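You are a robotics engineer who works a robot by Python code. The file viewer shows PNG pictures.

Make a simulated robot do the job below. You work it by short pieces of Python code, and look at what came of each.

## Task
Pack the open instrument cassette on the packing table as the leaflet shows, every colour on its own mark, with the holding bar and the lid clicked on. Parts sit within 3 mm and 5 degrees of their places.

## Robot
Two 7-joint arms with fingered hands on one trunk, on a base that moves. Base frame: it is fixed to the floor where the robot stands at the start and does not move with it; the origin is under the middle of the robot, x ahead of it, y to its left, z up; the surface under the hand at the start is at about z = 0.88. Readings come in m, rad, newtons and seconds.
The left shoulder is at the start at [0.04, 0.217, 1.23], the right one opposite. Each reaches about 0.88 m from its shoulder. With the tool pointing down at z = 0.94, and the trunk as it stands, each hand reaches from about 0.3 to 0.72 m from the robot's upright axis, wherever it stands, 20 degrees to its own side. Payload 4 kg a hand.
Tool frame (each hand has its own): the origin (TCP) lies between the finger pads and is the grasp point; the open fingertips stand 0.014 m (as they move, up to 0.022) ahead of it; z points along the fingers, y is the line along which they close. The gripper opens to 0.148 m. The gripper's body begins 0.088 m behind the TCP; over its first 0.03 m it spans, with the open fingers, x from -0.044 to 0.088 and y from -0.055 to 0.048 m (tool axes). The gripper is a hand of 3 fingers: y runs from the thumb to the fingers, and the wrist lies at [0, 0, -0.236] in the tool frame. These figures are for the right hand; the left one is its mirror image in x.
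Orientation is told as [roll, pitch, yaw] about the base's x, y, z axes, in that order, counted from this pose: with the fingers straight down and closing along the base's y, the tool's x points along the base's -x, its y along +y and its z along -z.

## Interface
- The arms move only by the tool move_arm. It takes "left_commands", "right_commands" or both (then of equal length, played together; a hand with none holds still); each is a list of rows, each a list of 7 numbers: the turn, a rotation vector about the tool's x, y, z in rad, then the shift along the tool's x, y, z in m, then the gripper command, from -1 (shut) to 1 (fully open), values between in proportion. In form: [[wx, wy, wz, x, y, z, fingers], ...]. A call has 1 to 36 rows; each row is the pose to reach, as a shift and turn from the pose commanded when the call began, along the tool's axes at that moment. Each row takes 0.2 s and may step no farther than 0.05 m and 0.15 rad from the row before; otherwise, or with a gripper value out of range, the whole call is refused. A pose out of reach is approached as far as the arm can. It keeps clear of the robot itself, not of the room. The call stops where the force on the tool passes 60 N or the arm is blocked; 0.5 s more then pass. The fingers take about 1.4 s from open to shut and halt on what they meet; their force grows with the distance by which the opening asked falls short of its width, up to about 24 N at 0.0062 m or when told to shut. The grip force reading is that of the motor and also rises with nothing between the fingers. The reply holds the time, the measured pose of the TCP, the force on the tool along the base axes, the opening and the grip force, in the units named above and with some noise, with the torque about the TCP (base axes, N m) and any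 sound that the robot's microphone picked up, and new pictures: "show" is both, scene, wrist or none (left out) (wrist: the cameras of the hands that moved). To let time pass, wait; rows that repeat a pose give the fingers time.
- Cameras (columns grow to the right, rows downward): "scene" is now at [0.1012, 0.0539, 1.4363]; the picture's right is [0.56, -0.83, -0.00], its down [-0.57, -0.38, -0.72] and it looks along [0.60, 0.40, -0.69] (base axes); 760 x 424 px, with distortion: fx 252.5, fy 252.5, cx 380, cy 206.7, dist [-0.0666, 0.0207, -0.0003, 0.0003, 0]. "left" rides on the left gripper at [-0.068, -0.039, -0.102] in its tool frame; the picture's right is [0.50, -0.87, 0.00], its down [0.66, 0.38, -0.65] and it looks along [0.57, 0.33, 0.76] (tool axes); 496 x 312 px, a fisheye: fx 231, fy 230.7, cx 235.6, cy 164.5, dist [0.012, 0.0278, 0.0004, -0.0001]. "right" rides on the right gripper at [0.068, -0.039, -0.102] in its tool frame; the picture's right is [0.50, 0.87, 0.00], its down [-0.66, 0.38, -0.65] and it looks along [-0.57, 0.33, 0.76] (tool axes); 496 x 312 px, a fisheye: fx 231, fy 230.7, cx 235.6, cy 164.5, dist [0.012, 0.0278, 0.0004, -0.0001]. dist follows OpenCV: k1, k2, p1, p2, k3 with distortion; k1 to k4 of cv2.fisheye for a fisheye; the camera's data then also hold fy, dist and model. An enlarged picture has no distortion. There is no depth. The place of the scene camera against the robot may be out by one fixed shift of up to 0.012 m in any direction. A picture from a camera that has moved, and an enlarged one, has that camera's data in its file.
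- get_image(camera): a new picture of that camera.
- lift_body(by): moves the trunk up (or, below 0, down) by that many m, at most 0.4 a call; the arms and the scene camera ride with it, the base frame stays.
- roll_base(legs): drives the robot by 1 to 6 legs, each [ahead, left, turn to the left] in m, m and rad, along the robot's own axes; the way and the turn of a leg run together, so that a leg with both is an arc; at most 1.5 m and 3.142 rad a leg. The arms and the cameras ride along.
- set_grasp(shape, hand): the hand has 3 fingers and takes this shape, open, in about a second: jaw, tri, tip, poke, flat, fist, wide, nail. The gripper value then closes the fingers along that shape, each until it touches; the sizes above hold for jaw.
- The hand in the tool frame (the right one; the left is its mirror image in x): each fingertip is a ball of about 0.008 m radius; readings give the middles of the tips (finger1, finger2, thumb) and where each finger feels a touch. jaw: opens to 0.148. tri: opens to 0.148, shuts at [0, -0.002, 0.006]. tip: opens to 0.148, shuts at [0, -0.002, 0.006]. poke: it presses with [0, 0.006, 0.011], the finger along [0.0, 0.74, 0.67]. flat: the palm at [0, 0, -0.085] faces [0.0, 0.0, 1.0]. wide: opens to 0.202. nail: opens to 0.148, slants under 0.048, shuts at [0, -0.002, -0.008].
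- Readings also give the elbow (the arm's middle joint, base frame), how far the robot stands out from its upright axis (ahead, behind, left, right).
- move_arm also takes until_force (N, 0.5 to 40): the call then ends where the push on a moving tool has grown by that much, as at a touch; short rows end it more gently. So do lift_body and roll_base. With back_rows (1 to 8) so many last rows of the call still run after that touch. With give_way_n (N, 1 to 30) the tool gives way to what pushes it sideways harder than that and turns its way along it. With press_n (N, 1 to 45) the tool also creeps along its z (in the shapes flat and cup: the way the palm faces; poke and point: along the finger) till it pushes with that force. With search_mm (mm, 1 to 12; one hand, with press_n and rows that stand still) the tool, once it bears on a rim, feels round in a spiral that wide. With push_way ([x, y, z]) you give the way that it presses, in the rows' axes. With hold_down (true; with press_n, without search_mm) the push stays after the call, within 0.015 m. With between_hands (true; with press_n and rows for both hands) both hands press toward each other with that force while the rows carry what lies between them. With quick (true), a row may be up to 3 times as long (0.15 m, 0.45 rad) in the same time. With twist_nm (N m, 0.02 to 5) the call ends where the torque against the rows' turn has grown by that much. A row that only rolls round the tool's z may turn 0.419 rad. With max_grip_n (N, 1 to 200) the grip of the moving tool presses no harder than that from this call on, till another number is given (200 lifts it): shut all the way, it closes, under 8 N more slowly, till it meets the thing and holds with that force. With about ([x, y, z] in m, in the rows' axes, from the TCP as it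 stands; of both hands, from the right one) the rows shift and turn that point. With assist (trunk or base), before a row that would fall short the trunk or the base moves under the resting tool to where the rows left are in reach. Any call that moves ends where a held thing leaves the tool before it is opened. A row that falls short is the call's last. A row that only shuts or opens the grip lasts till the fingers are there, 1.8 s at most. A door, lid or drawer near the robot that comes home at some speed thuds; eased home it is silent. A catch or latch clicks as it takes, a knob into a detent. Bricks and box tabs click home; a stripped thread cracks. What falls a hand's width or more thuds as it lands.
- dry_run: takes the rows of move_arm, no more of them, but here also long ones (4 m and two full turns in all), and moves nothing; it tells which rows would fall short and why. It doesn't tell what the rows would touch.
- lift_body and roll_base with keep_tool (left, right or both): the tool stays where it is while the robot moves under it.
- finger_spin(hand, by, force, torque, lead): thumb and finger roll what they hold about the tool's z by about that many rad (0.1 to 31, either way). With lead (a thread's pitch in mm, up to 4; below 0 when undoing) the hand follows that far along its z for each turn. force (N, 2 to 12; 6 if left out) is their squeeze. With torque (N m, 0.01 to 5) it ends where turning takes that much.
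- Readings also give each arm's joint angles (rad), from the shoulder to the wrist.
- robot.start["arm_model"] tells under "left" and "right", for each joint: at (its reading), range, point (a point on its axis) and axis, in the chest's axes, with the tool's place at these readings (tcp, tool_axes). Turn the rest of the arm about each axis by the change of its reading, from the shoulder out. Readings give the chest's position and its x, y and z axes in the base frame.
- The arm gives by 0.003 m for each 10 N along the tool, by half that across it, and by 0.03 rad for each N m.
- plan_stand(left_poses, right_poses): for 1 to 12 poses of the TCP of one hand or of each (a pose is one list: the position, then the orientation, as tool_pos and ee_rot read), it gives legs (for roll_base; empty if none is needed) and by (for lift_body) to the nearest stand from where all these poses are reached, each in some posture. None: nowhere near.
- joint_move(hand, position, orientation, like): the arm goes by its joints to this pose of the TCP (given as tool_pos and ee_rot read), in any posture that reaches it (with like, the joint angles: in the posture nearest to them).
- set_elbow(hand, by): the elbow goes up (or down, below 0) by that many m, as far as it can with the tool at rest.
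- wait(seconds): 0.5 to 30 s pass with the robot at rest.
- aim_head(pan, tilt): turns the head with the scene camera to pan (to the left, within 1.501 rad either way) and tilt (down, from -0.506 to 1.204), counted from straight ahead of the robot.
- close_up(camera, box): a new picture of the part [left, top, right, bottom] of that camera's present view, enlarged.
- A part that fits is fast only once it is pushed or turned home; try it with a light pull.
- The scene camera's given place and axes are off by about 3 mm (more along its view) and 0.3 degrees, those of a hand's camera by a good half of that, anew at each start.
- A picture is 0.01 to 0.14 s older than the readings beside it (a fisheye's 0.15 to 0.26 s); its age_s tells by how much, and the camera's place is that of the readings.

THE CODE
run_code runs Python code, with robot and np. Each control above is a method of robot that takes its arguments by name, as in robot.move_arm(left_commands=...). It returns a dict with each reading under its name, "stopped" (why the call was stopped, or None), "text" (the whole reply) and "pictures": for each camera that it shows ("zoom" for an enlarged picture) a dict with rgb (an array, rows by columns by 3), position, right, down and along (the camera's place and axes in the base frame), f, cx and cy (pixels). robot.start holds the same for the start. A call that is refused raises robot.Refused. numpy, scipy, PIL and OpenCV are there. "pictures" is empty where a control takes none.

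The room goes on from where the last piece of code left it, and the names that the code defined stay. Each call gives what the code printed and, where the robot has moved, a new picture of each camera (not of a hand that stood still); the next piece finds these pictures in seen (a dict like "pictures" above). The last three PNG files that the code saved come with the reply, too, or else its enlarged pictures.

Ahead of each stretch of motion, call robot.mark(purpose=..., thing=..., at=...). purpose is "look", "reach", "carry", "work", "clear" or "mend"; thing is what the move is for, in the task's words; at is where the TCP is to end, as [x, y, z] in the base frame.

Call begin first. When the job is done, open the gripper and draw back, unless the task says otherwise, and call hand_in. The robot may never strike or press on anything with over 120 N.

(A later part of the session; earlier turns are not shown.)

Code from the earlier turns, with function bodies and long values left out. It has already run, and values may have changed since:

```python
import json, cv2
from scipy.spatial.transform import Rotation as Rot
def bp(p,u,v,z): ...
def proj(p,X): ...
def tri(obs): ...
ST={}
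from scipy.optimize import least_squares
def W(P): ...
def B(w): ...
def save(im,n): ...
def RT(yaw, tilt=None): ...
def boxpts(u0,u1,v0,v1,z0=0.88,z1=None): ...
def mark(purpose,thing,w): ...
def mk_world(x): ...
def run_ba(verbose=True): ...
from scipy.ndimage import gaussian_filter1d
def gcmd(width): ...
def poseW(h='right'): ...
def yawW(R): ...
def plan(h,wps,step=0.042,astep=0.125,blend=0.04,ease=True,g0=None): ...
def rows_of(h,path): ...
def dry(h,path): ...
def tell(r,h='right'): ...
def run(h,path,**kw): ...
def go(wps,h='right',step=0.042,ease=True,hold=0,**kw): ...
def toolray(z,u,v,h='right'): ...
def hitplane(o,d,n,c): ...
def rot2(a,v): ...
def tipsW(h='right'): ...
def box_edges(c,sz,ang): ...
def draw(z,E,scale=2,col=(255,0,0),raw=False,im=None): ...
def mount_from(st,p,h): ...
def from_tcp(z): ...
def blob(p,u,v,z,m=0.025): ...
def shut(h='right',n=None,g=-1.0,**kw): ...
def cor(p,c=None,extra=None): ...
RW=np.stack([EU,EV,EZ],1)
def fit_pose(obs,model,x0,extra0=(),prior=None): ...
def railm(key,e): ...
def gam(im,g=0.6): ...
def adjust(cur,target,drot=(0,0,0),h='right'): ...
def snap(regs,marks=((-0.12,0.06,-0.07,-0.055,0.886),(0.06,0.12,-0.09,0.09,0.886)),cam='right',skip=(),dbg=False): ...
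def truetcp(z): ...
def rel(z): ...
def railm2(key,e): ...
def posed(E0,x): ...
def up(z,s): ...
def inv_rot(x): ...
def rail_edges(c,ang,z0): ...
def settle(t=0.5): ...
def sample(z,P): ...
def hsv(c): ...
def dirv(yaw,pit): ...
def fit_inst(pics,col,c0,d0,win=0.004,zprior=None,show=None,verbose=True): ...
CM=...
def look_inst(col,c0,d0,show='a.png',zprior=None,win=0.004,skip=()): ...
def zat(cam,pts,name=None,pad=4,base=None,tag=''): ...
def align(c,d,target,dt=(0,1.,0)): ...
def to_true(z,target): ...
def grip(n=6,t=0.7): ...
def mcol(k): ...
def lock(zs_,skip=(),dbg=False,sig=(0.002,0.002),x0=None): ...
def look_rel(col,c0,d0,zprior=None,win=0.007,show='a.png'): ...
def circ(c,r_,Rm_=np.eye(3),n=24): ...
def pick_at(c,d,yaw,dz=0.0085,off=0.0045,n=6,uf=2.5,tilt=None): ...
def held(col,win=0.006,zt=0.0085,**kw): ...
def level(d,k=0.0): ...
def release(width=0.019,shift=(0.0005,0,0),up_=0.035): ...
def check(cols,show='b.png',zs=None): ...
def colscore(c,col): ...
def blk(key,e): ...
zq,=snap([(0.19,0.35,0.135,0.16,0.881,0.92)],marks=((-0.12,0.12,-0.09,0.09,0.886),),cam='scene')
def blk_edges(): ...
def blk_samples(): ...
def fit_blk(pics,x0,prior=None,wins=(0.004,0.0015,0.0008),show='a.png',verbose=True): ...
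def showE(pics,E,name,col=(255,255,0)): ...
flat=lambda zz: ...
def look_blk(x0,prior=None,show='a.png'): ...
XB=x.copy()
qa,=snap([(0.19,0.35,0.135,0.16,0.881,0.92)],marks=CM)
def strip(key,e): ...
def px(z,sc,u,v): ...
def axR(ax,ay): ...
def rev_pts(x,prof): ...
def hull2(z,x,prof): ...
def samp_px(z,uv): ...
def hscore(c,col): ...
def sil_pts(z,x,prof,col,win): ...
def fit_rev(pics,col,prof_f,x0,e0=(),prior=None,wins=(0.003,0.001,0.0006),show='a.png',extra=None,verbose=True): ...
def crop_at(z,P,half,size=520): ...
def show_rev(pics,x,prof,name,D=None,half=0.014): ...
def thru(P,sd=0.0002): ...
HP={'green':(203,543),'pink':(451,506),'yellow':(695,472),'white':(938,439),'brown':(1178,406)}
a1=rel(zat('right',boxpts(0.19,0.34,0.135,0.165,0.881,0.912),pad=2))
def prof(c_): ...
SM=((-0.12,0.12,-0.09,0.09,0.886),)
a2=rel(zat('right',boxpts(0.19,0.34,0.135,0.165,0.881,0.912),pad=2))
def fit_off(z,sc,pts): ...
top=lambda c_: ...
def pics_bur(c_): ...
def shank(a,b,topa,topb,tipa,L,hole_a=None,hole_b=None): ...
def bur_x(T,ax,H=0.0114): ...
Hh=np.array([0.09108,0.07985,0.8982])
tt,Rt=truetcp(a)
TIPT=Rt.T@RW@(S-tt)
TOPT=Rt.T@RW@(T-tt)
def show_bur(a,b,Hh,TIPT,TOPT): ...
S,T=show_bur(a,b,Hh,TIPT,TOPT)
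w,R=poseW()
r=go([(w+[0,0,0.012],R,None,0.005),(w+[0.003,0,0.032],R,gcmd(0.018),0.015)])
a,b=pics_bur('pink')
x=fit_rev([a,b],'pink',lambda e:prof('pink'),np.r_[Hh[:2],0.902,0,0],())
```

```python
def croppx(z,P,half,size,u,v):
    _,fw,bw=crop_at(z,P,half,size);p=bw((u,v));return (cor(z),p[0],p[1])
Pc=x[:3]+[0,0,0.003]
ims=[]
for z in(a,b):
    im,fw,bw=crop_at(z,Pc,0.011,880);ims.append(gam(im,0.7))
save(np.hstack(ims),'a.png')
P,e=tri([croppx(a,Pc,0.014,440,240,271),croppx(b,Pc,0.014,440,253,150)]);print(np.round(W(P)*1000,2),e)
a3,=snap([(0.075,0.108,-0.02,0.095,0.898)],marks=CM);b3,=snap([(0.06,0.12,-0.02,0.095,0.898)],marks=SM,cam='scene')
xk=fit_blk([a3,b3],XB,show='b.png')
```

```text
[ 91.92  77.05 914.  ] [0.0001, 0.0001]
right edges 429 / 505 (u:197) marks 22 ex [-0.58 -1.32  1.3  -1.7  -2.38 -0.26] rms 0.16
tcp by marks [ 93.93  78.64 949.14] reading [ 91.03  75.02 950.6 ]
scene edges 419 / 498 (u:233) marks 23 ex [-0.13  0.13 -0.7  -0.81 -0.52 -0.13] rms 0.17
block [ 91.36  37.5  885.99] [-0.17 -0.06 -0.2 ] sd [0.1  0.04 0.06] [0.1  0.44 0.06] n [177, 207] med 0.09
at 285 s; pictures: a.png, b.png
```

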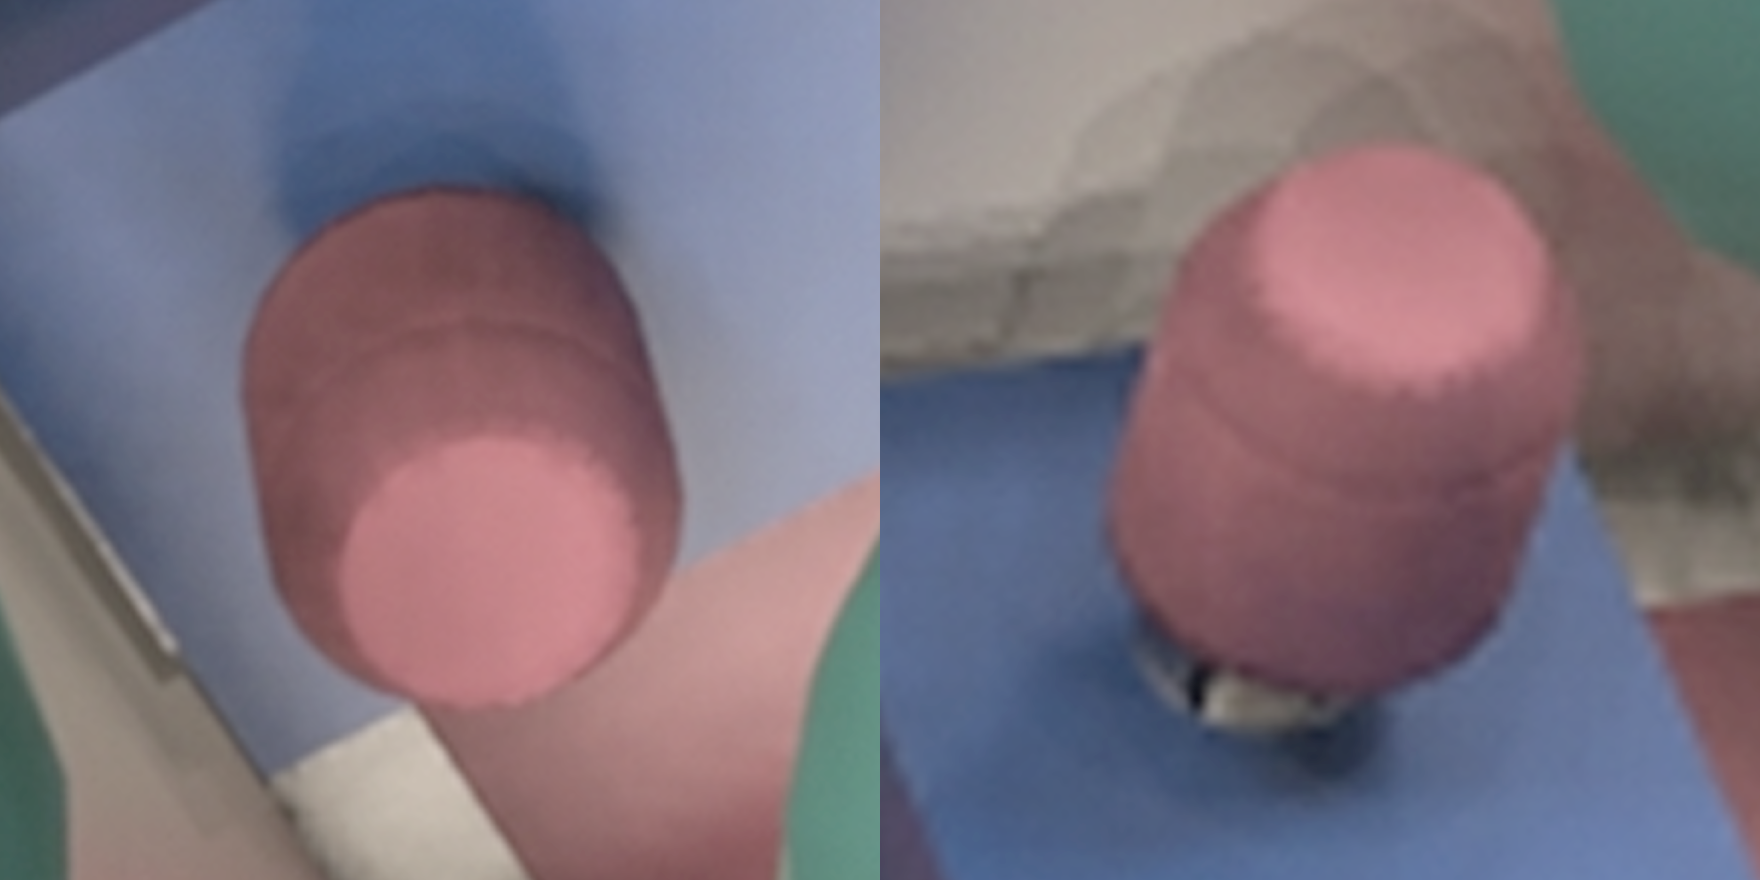

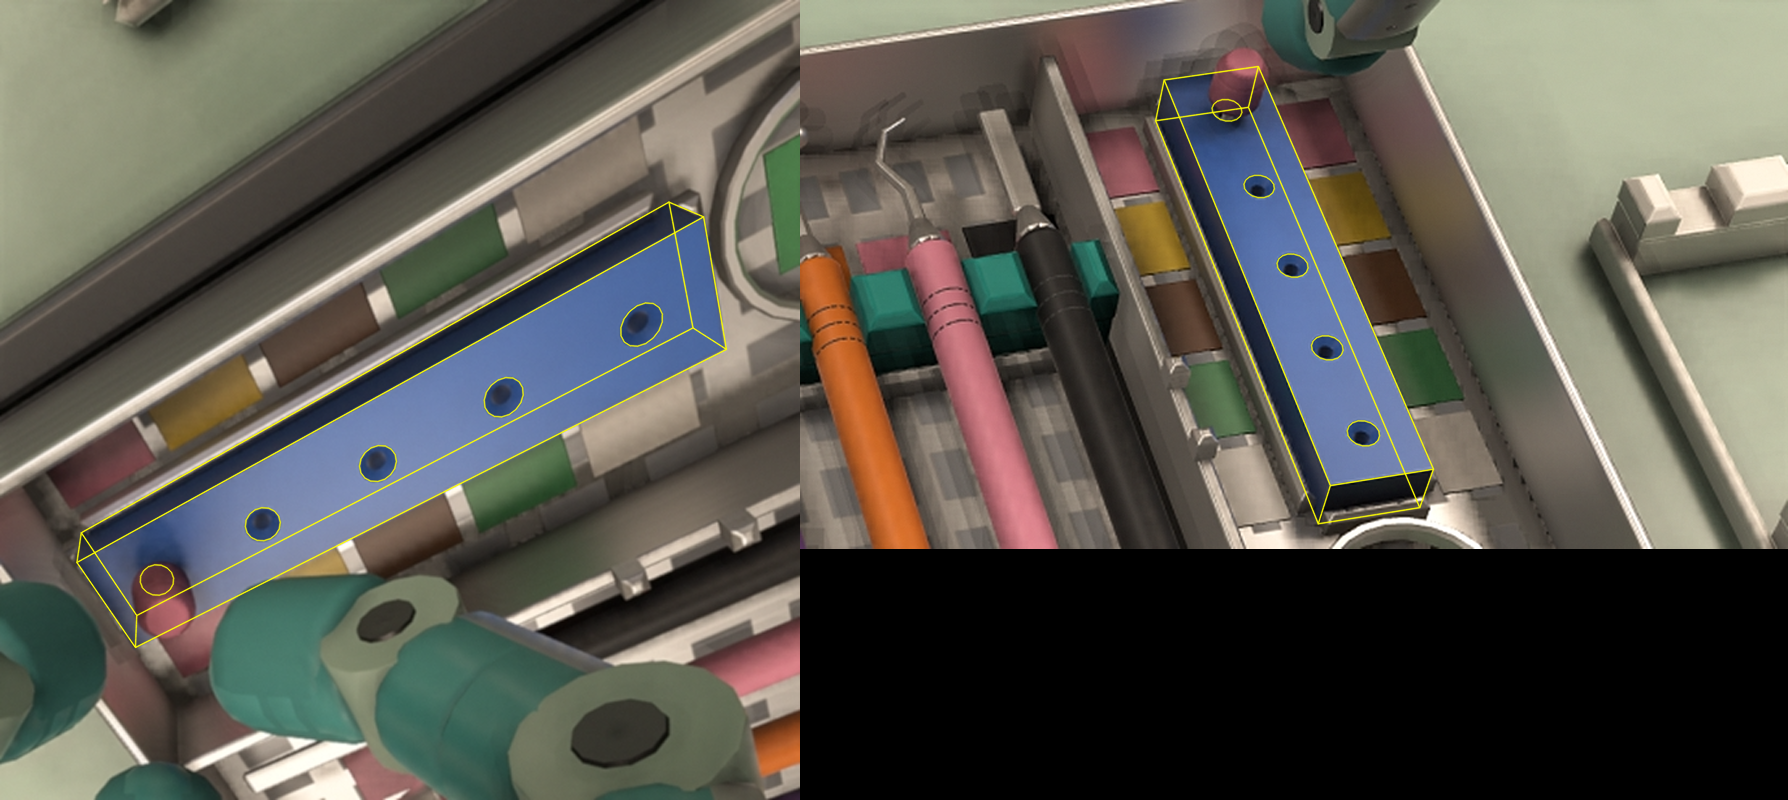

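```python
P,e=tri([croppx(a,Pc,0.011,880,488,570),croppx(b,Pc,0.011,880,522,262)]);print('pink top now',np.round(W(P)*1000,2),e)
SC=np.array([0.26768,0.15107,0.8925])
def strip_edges(z,off=np.zeros(3),win=0.003,zt=0.8925):
    out=[]
    for sg in(-1,1):
        for u in np.arange(0.19,0.346,0.004):
            ts=np.arange(-win,win,0.00004);p=np.array([u,SC[1]+sg*0.0101,zt])-off;cc=sample(z,p+ts[:,None]*np.array([0,sg,0]))
            if np.isnan(cc).any(): continue
            h=hsv(cc);
            if h[:10,2].mean()<0.55 or h[:10,1].mean()>0.25 or h[-10:,1].mean()>0.3: continue
            g=-gaussian_filter1d(cc[:,0],3,order=1);k=np.argmax(g)
            if g[k]>1.0: out.append((sg,u,p[1]+sg*ts[k]))
    return np.array(out)
for nm,z,off in(('a1',a1,np.array([0.0043,0.0057,0])),('a2',a2,np.array([0.0049,0.0048,0])),('zq',zq,np.zeros(3)),('qa',qa,np.zeros(3))):
    E_=strip_edges(z,off)
    for sg in(-1,1):
        m=E_[E_[:,0]==sg]
        if len(m)>3:
            pf=np.polyfit(m[:,1]-0.268,m[:,2],1);r_=m[:,2]-np.polyval(pf,m[:,1]-0.268);ok=np.abs(r_)<2*np.std(r_)+1e-5;pf=np.polyfit(m[ok,1]-0.268,m[ok,2],1)
            print(nm,sg,len(m),'v at 268: %.2f slope %.4f rms %.2f'%(pf[1]*1000,pf[0],np.std(r_[ok])*1000))
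for nm,z,pts in(('a1',a1,{'brown':(266,38),'white':(484,362),'yellow':(615,579),'pink':(746,752),'green':(834,893)}),('a2',a2,{'brown':(278,48),'white':(526,384),'yellow':(664,595),'pink':(792,749),'green':(874,868)}),('zq',zq,{'brown':(1234,309),'white':(977,342),'yellow':(744,366),'pink':(494,414),'green':(237,440)})):
    for zz in(0.9085,0.9095):
        print(nm,zz,{k:np.round(W(bp(*px(z,2,*p),zz))[:2]*1000,1).tolist() for k,p in pts.items()})
print({k:np.round(W(bp(*px(zq,2,*p),0.8925))[:2]*1000,1).tolist() for k,p in HP.items()})
```

```text
pink top now [ 91.91  77.14 913.91] [0.0001, 0.0001]
a1 -1 28 v at 268: 135.24 slope -0.0005 rms 0.03
a1 1 28 v at 268: 155.64 slope -0.0001 rms 0.14
a2 -1 31 v at 268: 136.65 slope 0.0008 rms 0.02
a2 1 15 v at 268: 157.23 slope 0.0007 rms 0.19
zq -1 37 v at 268: 140.95 slope 0.0002 rms 0.13
zq 1 21 v at 268: 161.04 slope 0.0001 rms 0.09
qa -1 29 v at 268: 141.12 slope 0.0029 rms 0.09
qa 1 16 v at 268: 161.20 slope 0.0024 rms 0.06
a1 0.9085 {'brown': [328.7, 144.3], 'white': [295.3, 144.2], 'yellow': [265.5, 145.9], 'pink': [232.4, 144.1], 'green': [199.6, 145.1]}
a1 0.9095 {'brown': [328.5, 144.0], 'white': [295.3, 143.9], 'yellow': [265.8, 145.6], 'pink': [232.9, 143.8], 'green': [200.4, 144.8]}
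a2 0.9085 {'brown': [328.1, 146.2], 'white': [294.4, 145.7], 'yellow': [264.0, 147.6], 'pink': [230.9, 145.5], 'green': [198.5, 146.1]}
a2 0.9095 {'brown': [327.8, 145.8], 'white': [294.5, 145.4], 'yellow': [264.4, 147.2], 'pink': [231.6, 145.1], 'green': [199.4, 145.7]}
zq 0.9085 {'brown': [332.1, 149.8], 'white': [298.5, 150.2], 'yellow': [268.8, 151.5], 'pink': [235.5, 149.1], 'green': [203.3, 150.6]}
zq 0.9095 {'brown': [331.1, 148.8], 'white': [297.6, 149.1], 'yellow': [267.9, 150.4], 'pink': [234.7, 148.1], 'green': [202.6, 149.6]}
{'green': [203.4, 150.5], 'pink': [235.8, 150.9], 'yellow': [267.9, 151.0], 'white': [300.1, 150.9], 'brown': [332.2, 150.9]}
at 285 s; pictures: none, as the robot has not moved
```

```python
XB=xk.copy()
HOLE={c_:XB[:3]+Rot.from_euler('z',XB[5]).as_matrix()@np.array([0,(2-k)*0.021,0.012]) for k,c_ in enumerate(['pink','yellow','brown','green','white'])}
TOP={'yellow':np.array([0.2688,0.1516,0.9085]),'brown':np.array([0.3321,0.1499,0.9085]),'green':np.array([0.2033,0.1505,0.9085]),'white':np.array([0.2985,0.1499,0.9085])}
OFFS=np.array([0.0045,0.0053,0])
def hover_bur(c_):
    t=TOP[c_]-OFFS;t[2]=0.932
    mark('reach',c_+' bur',np.r_[t[:2],0.910]);w,R=poseW()
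    r=go([(np.r_[w[:2]*0.8+t[:2]*0.2,max(w[2],0.95)],RT(30),gcmd(0.02)),(t+[-0.012,-0.008,0.016],RT(30),None),(t,RT(30),None,0.016)]);settle()
    return look_head(c_,TOP[c_]-OFFS)
def look_head(c_,T0):
    a=rel(zat('right',boxpts(T0[0]-0.016,T0[0]+0.016,T0[1]-0.016,T0[1]+0.016,0.89,0.912),pad=2))
    x=fit_rev([a],c_,lambda e:prof(c_),np.r_[T0-[0,0,0.0114],0,0],(),prior=lambda x:[(x[2]-0.8973)/0.0001,x[3]/0.03,x[4]/0.03])
    ax=axR(x[3],x[4])[:,2];C=x[:3]+ax*0.007;print('grip point',np.round(C*1000,2),'tcp',np.round(poseW()[0]*1000,2));return C,a
C,a=hover_bur('yellow')
```

```text
t=286.9 stop=None W=[264.5 148.  931.3] rpy=[-0.06 -0.06 30.08] F=[ 0.2  0.1 -1.1] T=[0.03 0.01 0.02] w=0.0196 gf=0.0
   | right joints allow a turn about the tool's z of: [4.189, -2.443]
yellow base [263.49 147.61 897.34] lean(u,v) [0.7 3. ] e [] sd [0.1  0.09 0.11] [0.7 0.7] n [70] med 0.27
grip point [263.57 147.98 904.33] tcp [264.43 147.91 931.3 ]
at 287 s; pictures: scene, right, a.png
```

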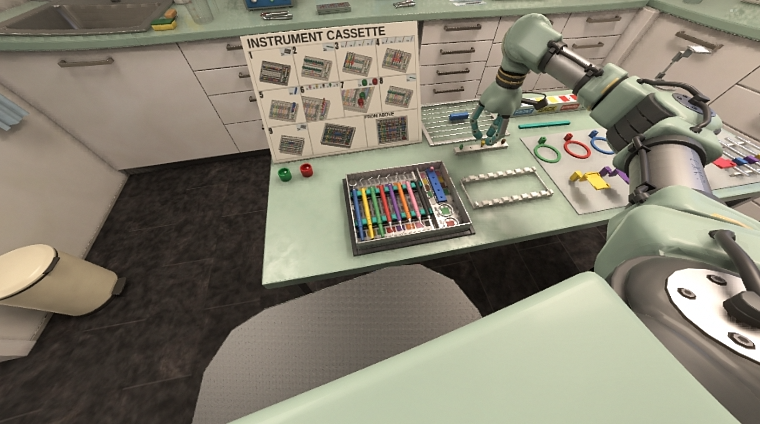

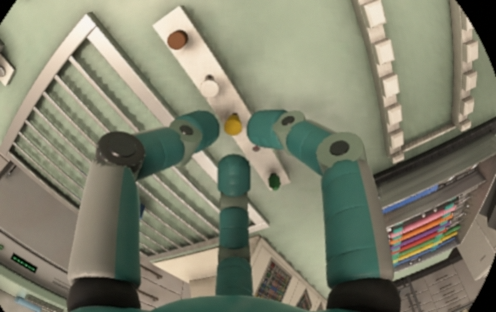

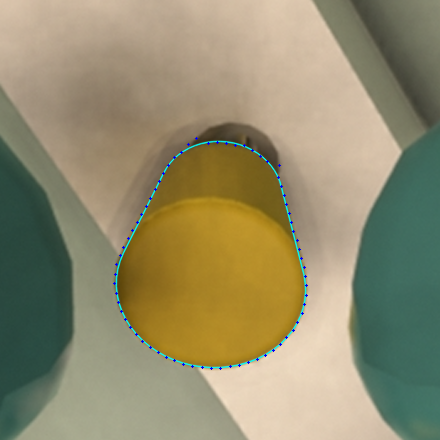

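```python
def strip_off():
    z=rel(zat('right',boxpts(0.178,0.35,0.13,0.165,0.8925),pad=3));off=OFFS.copy();q=cor(z);o=W(q['position'])
    S=[(np.array([u,0.1510+sg*0.0101,0.8925]),np.array([0,sg,0.])) for sg in(-1,1) for u in np.arange(0.19,0.346,0.003)]+[(np.array([0.26768+sg*0.0802,v,0.8925]),np.array([sg,0,0.])) for sg in(-1,1) for v in np.arange(0.143,0.1595,0.001)]
    for win in(0.0035,0.0012):
        M=[]
        for p,n in S:
            ts=np.arange(-win,win,0.00004);cc=sample(z,p-off+ts[:,None]*n)
            if np.isnan(cc).any(): continue
            h=hsv(cc)
            if h[:8,2].mean()<0.5 or h[:8,1].mean()>0.27 or h[-8:,1].mean()>0.3 or (cc[:8,0]-cc[:8,1]).mean()<3: continue
            g=-gaussian_filter1d(cc[:,0],3,order=1);k=np.argmax(g)
            if g[k]>0.8: M.append((p,n,p-off+ts[k]*n))
        def f(x):
            res=[]
            for p,n,Q in M:
                d=Q-o;P=o+d*(p[2]-x[2]-o[2])/d[2];res.append((P-(p-x))@n/0.0002)
            return np.r_[res,(x-OFFS)/0.003]
        s=least_squares(f,off,x_scale=0.001,loss='cauchy');off=s.x
    print('true-reading',np.round(off*1000,2),'n ends',sum(m[1][0]<0 for m in M),sum(m[1][0]>0 for m in M),'n',len(M),'med %.2f'%np.median(np.abs(s.fun)));return off
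def look_head(c_,T0,hc=0.007):
    off=strip_off()
    a=rel(zat('right',boxpts(T0[0]-0.016,T0[0]+0.016,T0[1]-0.016,T0[1]+0.016,0.89,0.912),pad=2))
    x=fit_rev([a],c_,lambda e:prof(c_),np.r_[T0-[0,0,0.0114],0,0],(),prior=lambda x:[(x[2]+off[2]-0.8971)/0.0001,x[3]/0.04,x[4]/0.04])
    ax=axR(x[3],x[4])[:,2];C=x[:3]+ax*hc;print('grip point',np.round(C*1000,2),'true',np.round((C+off)*1000,2),'tcp',np.round(poseW()[0]*1000,2));return C,a
C,a=look_head('yellow',TOP['yellow']-OFFS)
```

```text
true-reading [ 4.4   4.16 -1.05] n ends 9 0 n 90 med 0.25
yellow base [263.87 147.37 898.17] lean(u,v) [1.2 2.8] e [] sd [0.1  0.09 0.1 ] [0.7 0.7] n [70] med 0.11
grip point [264.02 147.71 905.16] true [268.42 151.87 904.11] tcp [264.43 147.91 931.3 ]
at 287 s; pictures: a.png
```

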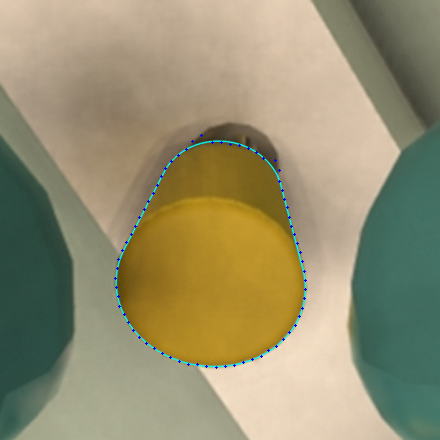

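```python
t=C+[0,0,0.0062]
r=go([(t+[0,0,0.01],RT(30),None,0.012),(t,RT(30),None,0.004)],until_force=2.5);settle()
C,a=look_head('yellow',C+[0,0,0.0044])
print((C+[0,0,0.0062]-poseW()[0])*1000)
```

```text
t=289.1 stop=None W=[264.1 146.6 911.6] rpy=[-0.06 -0.06 30.02] F=[-0.2  0.1 -0.7] T=[ 0.    0.   -0.03] w=0.0196 gf=0.0
   | right joints allow a turn about the tool's z of: [4.189, -2.094]
true-reading [ 4.08  4.1  -1.86] n ends 7 4 n 83 med 0.23
yellow base [264.02 147.42 898.96] lean(u,v) [1.1 3.3] e [] sd [0.1  0.09 0.1 ] [0.8 0.8] n [65] med 0.13
grip point [264.15 147.83 905.94] true [268.23 151.93 904.08] tcp [263.94 146.49 911.5 ]
[0.2135 1.3373 0.6429]
at 290 s; pictures: scene, right, a.png
```

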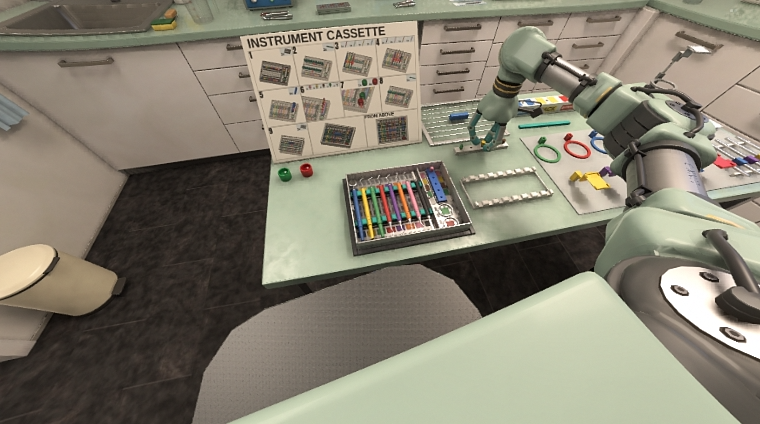

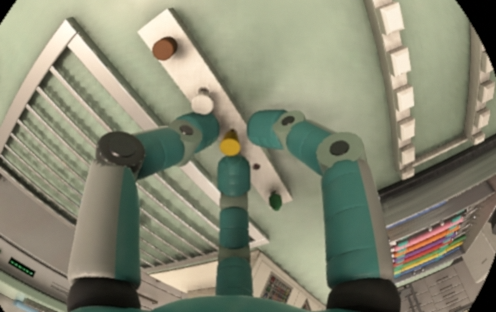

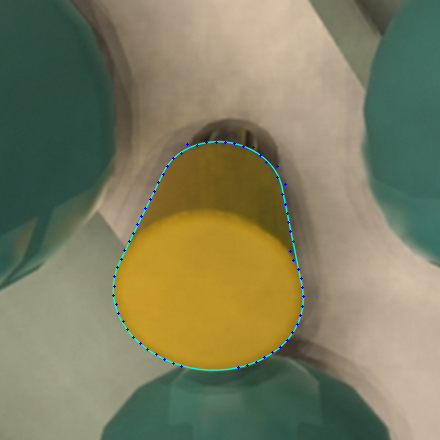

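```python
w,R=poseW()
r=go([(w+[-0.0002,0.0012,0.0004],R,None)],ease=False)
r=grip(3.5)
def carry_bur(c_):
    w,R=poseW();t=HOLE[c_]-[0.0030,0.0032,0];t[2]=0.934
    mark('carry',c_+' bur',np.r_[t[:2],0.916])
    r=go([(w+[0,0,0.016],R,None,0.005),(w+[0,0,0.03],R,None,0.012),(w+[-0.03,-0.02,0.05],R,None,0.03),(t+[0.012,0.003,0.028],RT(30),None),(t+[0,0,0.014],RT(30),None,0.012),(t,RT(30),None,0.012)]);settle()
    a,b=pics_bur(c_);save(gam(up(a,2),0.8),'a.png');save(gam(up(b,2),0.8),'b.png');return a,b
if ST['right_width']>0.005 and ST['right_finger_force']>2: a,b=carry_bur('yellow')
```

```text
t=290.1 stop=None W=[263.8 147.  911.7] rpy=[-0.06 -0.17 30.02] F=[ 0.1 -0.   0.7] T=[0.   0.01 0.03] w=0.0196 gf=0.0
   | right joints allow a turn about the tool's z of: [4.189, -2.094]
t=292.2 stop=None W=[263.8 147.  911.6] rpy=[-0.06 -0.06 30.08] F=[-0.6  0.3 -0.7] T=[-0.03  0.01 -0.02] w=0.0083 gf=3.4
   | right_mean force: [-0.18, 0.3, -0.33]
   | right_touch: [[0.004, 0.0027, 0.0051], [-0.0057, 0.002, 0.005], [0.0001, -0.0059, 0.0053]]
   tips [[0.0094, 0.0061, 0.0064], [-0.0103, 0.0063, 0.0062], [0.0002, -0.0119, 0.0059]]
t=295.8 stop=None W=[ 87.7  57.5 934.2] rpy=[ 0.06  0.17 29.97] F=[-0.3  0.8  0.2] T=[ 0.02 -0.01  0.02] w=0.0083 gf=3.3
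   | right_touch: [[0.0047, 0.0031, 0.0053], [-0.0051, 0.0033, 0.0048], [0.0001, -0.006, 0.0047]]
   | right joints allow a turn about the tool's z of: [3.491, -3.142]
right edges 413 / 484 (u:181) marks 19 ex [-0.66 -0.12  0.75 -0.91 -1.45 -1.1 ] rms 0.16
tcp by marks [ 90.25  60.28 933.59] reading [ 87.83  57.45 934.2 ]
scene edges 429 / 489 (u:243) marks 22 ex [-0.14  0.58 -0.71 -0.11 -0.54 -0.1 ] rms 0.16
at 296 s; pictures: scene, right, a.png, b.png
```

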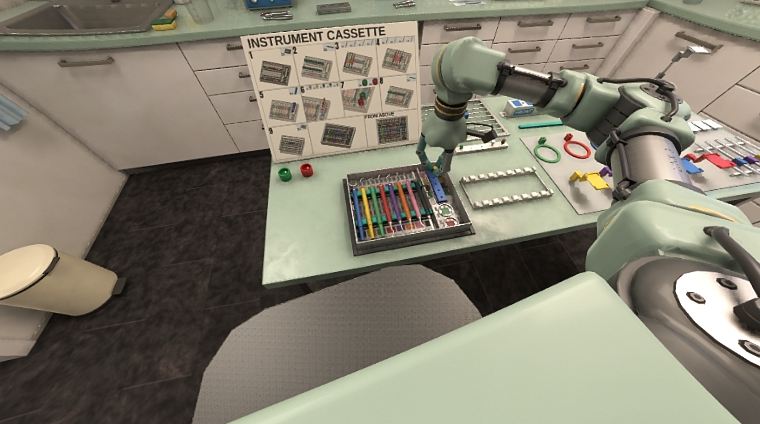

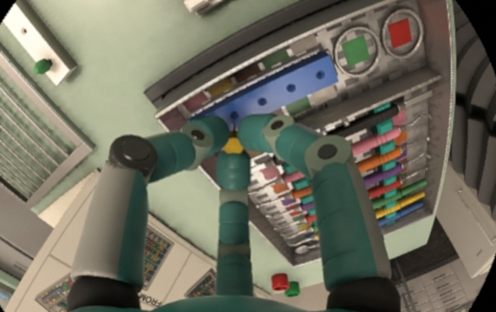

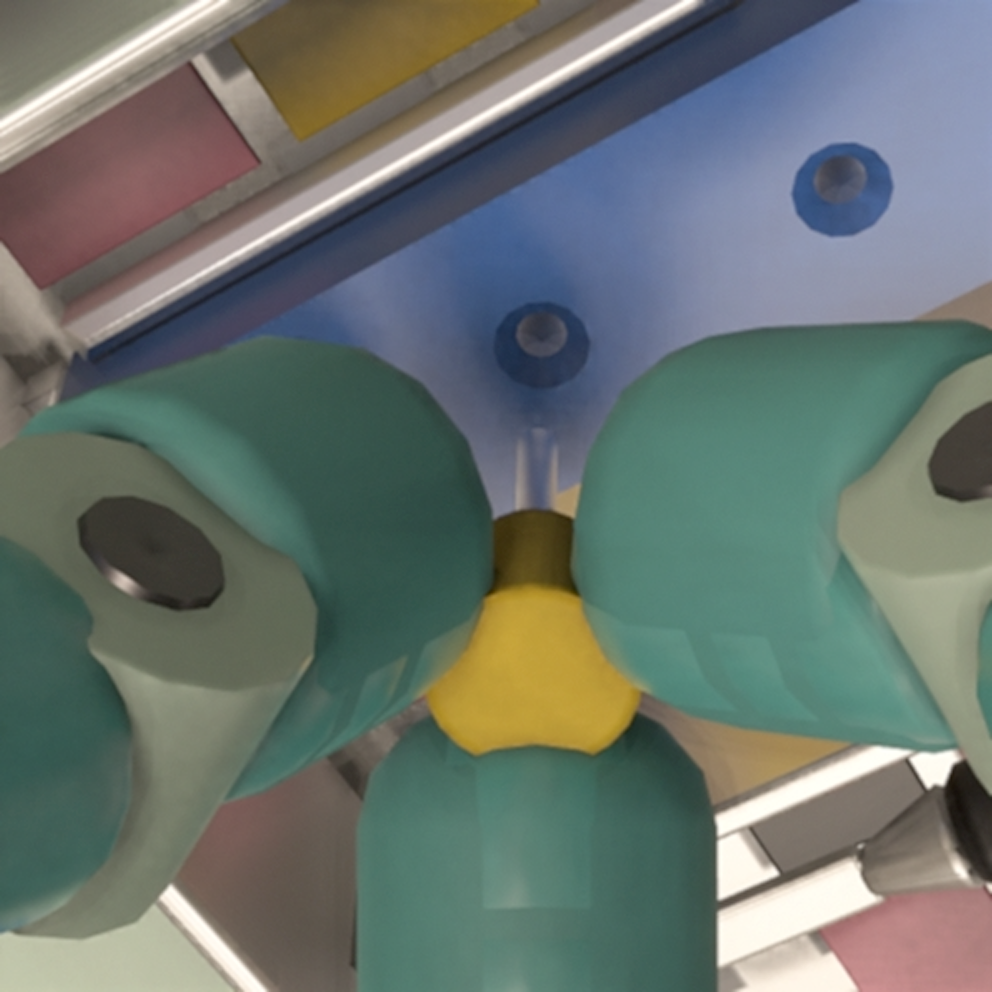

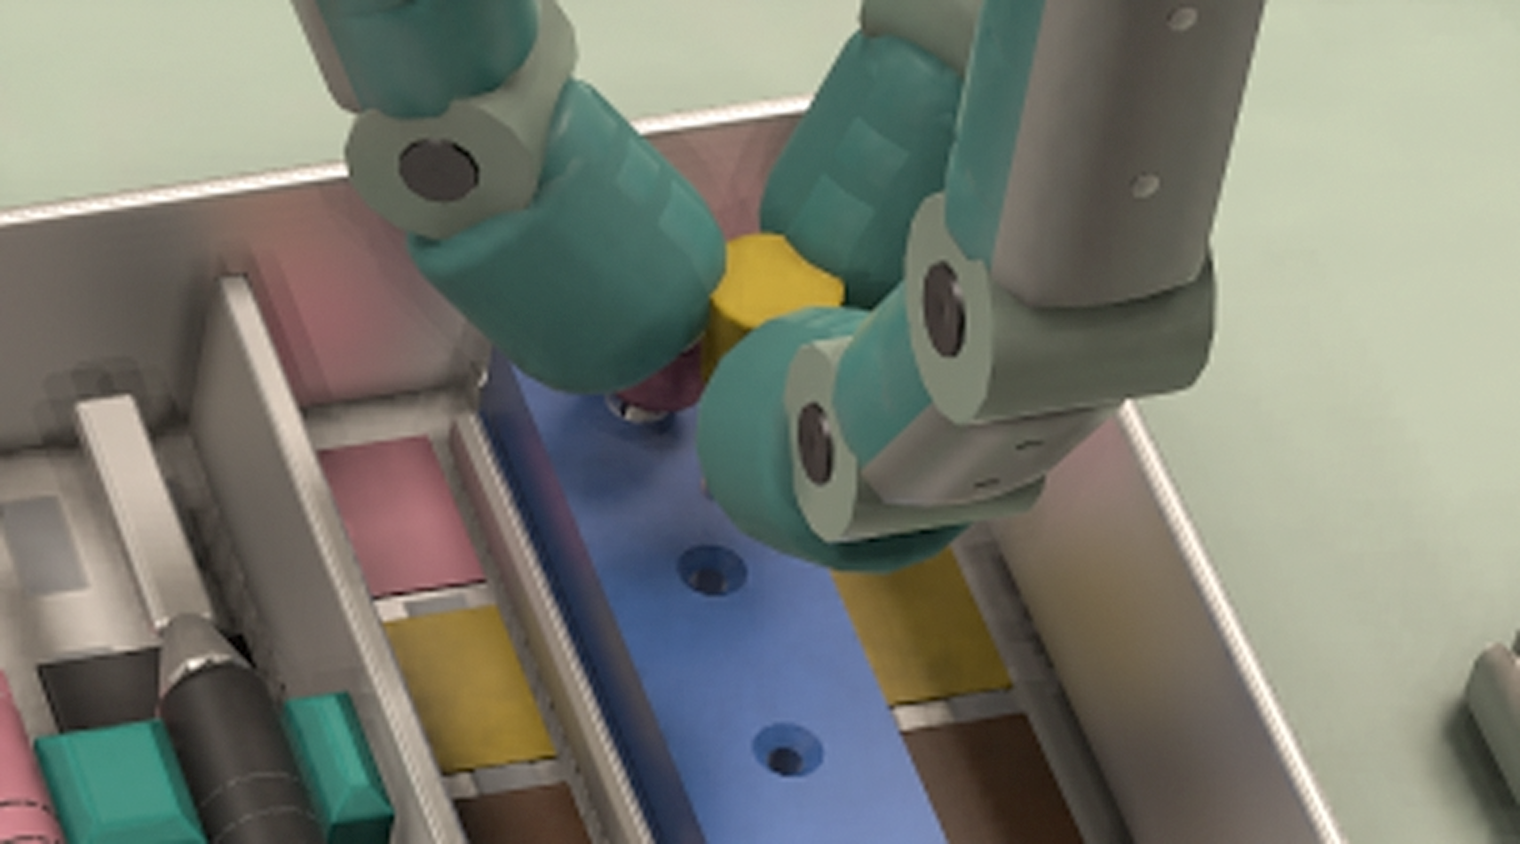

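```python
for L in(0.026,0.027,0.028):
    T,S,ax=shank(a,b,(534,675),(777,283),(537.5,443),L);print('   in b',(proj(cor(b),B(S))[0]+.5)*2-.5)
P,e=tri([px(a,2,542.5,344.5),px(b,2,712,570)]);Hh=W(P);print('hole',np.round(Hh*1000,2),e)
im,fw,bw=crop_at(b,S,0.005,700);im=gam(im,0.7).copy()
for L,col in((0.026,(255,0,0)),(0.027,(0,255,0)),(0.028,(255,255,0))):
    T,S,ax=shank(a,b,(534,675),(777,283),(537.5,443),L)
    P=np.array([e[0] for e in circ(S,0.0012,n=32)]);cv2.polylines(im,[np.round(fw(proj(cor(b),B(P)))*16).astype(np.int32)],True,col,1,cv2.LINE_AA,4)
im2,fw,bw=crop_at(a,S,0.005,700);im2=gam(im2,0.7).copy();cv2.polylines(im2,[np.round(fw(proj(cor(a),B(P)))*16).astype(np.int32)],True,col,1,cv2.LINE_AA,4)
save(np.hstack([im,im2]),'a.png')
```

```text
top [ 91.12  59.02 933.  ] [0.0001, 0.0001] L 0.026 tip [ 89.84  59.61 907.04] lean [ 2.8 -1.3]
   in b [706.6119 493.0865]
top [ 91.12  59.02 933.  ] [0.0001, 0.0001] L 0.027 tip [ 89.35  59.91 906.07] lean [ 3.8 -1.9]
   in b [698.1512 499.0679]
top [ 91.12  59.02 933.  ] [0.0001, 0.0001] L 0.028 tip [ 88.86  60.19 905.12] lean [ 4.6 -2.4]
   in b [689.7921 504.9774]
hole [ 91.44  58.32 898.34] [0.0001, 0.0001]
top [ 91.12  59.02 933.  ] [0.0001, 0.0001] L 0.026 tip [ 89.84  59.61 907.04] lean [ 2.8 -1.3]
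top [ 91.12  59.02 933.  ] [0.0001, 0.0001] L 0.027 tip [ 89.35  59.91 906.07] lean [ 3.8 -1.9]
top [ 91.12  59.02 933.  ] [0.0001, 0.0001] L 0.028 tip [ 88.86  60.19 905.12] lean [ 4.6 -2.4]
at 296 s; pictures: a.png
```

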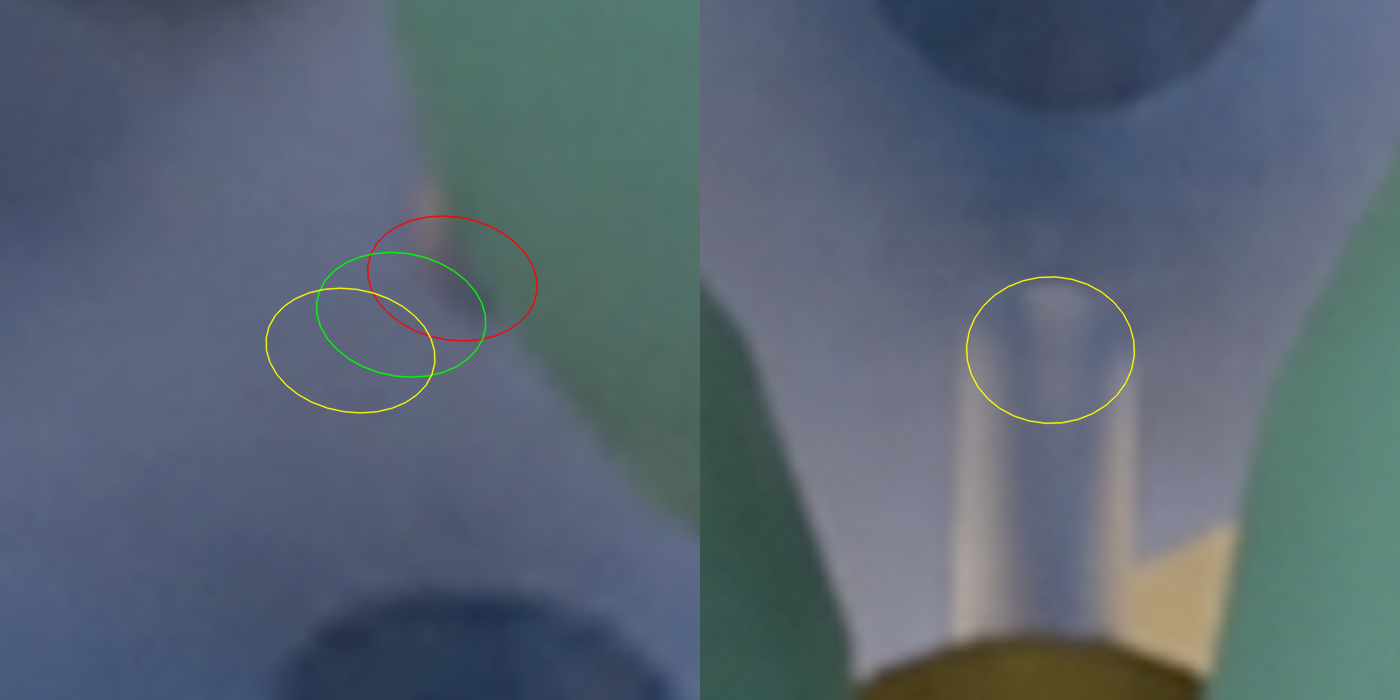

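```python
LS=0.0253
def approach_bur(a,b,topa,topb,tipa,Hh,dz=0.002):
    global TIPT,TOPT
    T,S,ax=shank(a,b,topa,topb,tipa,LS)
    tt,Rt=truetcp(a);TIPT=Rt.T@RW@(S-tt);TOPT=Rt.T@RW@(T-tt)
    w1,R1=align(S,ax,Hh+[0,0,dz],(0,0,1.))
    r=go([(w1,R1,None,0.004)],until_force=1.5);settle()
approach_bur(a,b,(534,675),(777,283),(537.5,443),Hh)
a,b=pics_bur('yellow');S,T=show_bur(a,b,Hh,TIPT,TOPT);print('lean',np.degrees((T-S)[:2]/LS))
```

```text
top [ 91.12  59.02 933.  ] [0.0001, 0.0001] L 0.0253 tip [ 90.19  59.41 907.72] lean [ 2.1 -0.9]
t=298.2 stop=None W=[ 90.3  55.  927.6] rpy=[-1.43  1.55 29.97] F=[-0.2  0.1 -0.5] T=[-0.01 -0.02 -0.01] w=0.0083 gf=3.2
   | right_touch: [[0.0058, 0.0023, 0.0054], [-0.0056, 0.0033, 0.0053], [-0.0002, -0.0062, 0.0045]]
   | right joints allow a turn about the tool's z of: [3.491, -3.142]
right edges 404 / 475 (u:176) marks 19 ex [-2.39 -0.73 -0.28 -1.73 -0.83 -0.3 ] rms 0.16
tcp by marks [ 91.59  59.01 926.51] reading [ 90.17  54.63 927.4 ]
scene edges 413 / 473 (u:233) marks 22 ex [-0.27  0.54 -0.7  -0.17 -0.4  -0.16] rms 0.16
tip [ 92.43  57.89 900.66] minus hole [ 0.99 -0.43  2.33]
lean [ 0.1109 -0.3456]
at 299 s; pictures: scene, right, a.png
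```

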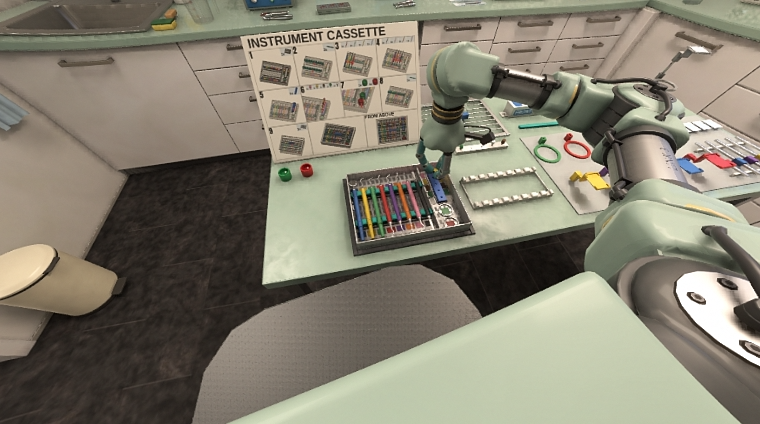

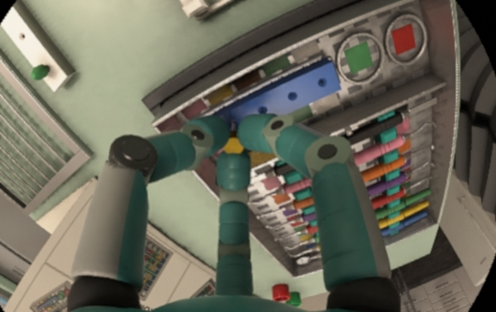

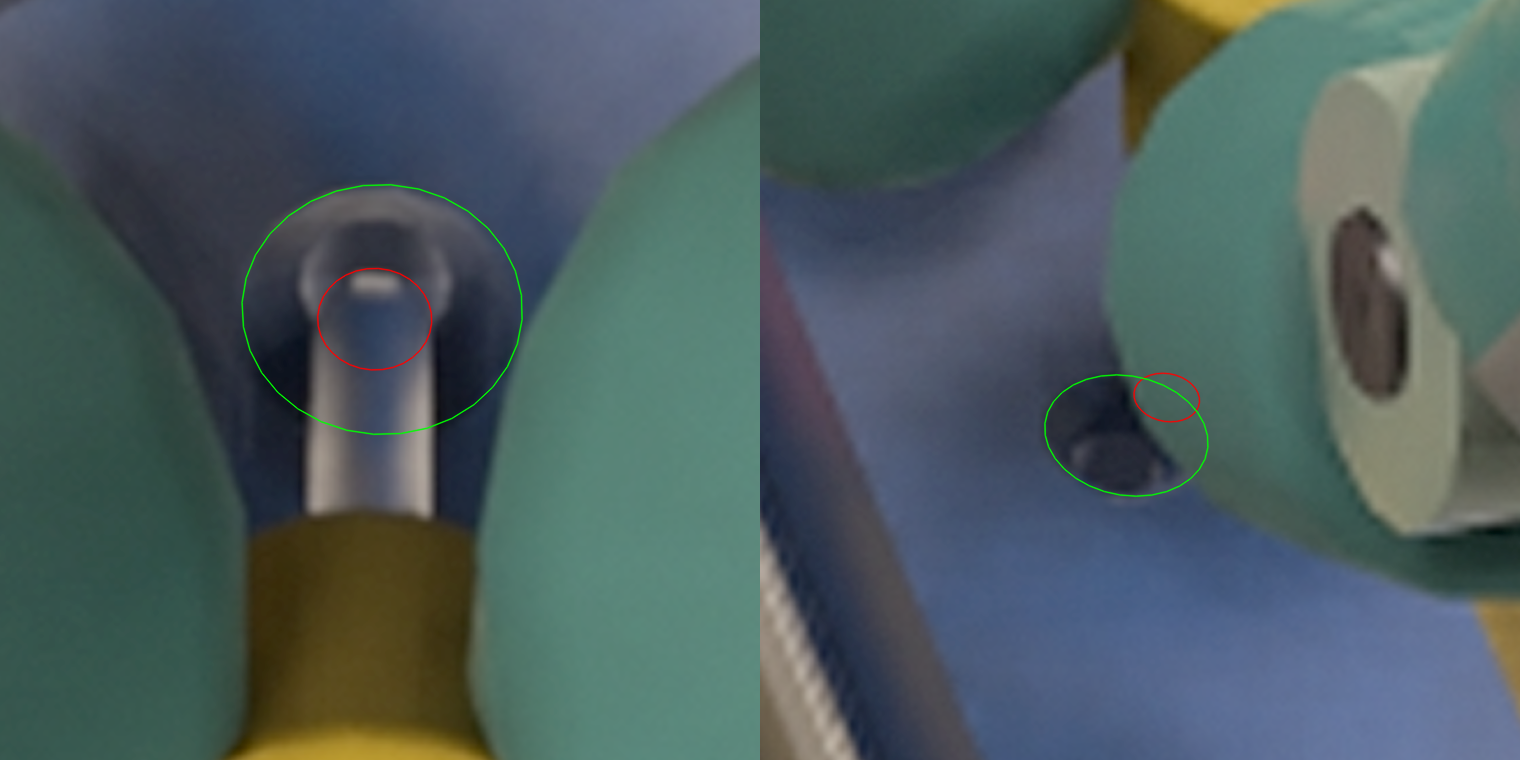

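```python
def insert_bur(c_,S,Hh,zend=0.8882):
    w,R=poseW();d_=np.r_[(Hh-S)[:2],0]
    r=go([(w+d_+[0,0,-0.001],R,None,0.001),(w+d_+[0,0,zend-S[2]],R,None,0.002)],until_force=1.6,ease=False);r=settle();tell(r)
    a,b=pics_bur(c_);S,T=show_bur(a,b,Hh,TIPT,TOPT);print('top',np.round(T*1000,2),'minus hole',np.round((T-Hh)*1000,2));save(gam(up(b,1.6),0.8),'b.png');return a,b,S,T
a,b,S,T=insert_bur('yellow',S,Hh)
```

```text
t=301.2 stop=stopped in row 8 (right hand): the force on the tool changed by as much as was asked; the commanded pose now lies on the row's line, as far along as the tool got W=[ 87.   56.3 916. ] rpy=[-1.43  1.55 29.97] F=[-0.1  1.1  1.4] T=[0.02 0.05 0.02] w=0.0082 gf=3.1
   | right_touch: [[0.0038, 0.0036, 0.0055], [-0.005, 0.0026, 0.0053], [-0.0002, -0.0054, 0.0045]]
   | right joints allow a turn about the tool's z of: [3.491, -3.142]
   | stopped in row 8 (right hand): the force on the tool changed by as much as was asked; the commanded pose now lies on the row's line, as far along as the tool got
t=301.7 stop=None W=[ 87.1  56.3 916. ] rpy=[-1.43  1.55 29.97] F=[-0.2  0.3  1.7] T=[0.03 0.01 0.01] w=0.0082 gf=3.4
   | right_mean force: [-0.6, -0.37, 0.91]
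   | right_touch: [[0.0041, 0.0027, 0.0054], [-0.0054, 0.0031, 0.0051], [0.0005, -0.0063, 0.0052]]
right edges 365 / 442 (u:158) marks 20 ex [-1.44  0.32 -0.26 -1.49 -1.17  0.79] rms 0.17
tcp by marks [ 90.53  58.58 914.5 ] reading [ 87.1  56.3 916. ]
scene edges 382 / 442 (u:216) marks 22 ex [-0.24  0.35 -0.76 -0.39 -0.4  -0.13] rms 0.16
tip [ 91.33  57.43 888.66] minus hole [-0.11 -0.89 -9.68]
top [ 91.42  57.31 913.96] minus hole [-0.01 -1.01 15.62]
at 302 s; pictures: scene, right, a.png, b.png
```

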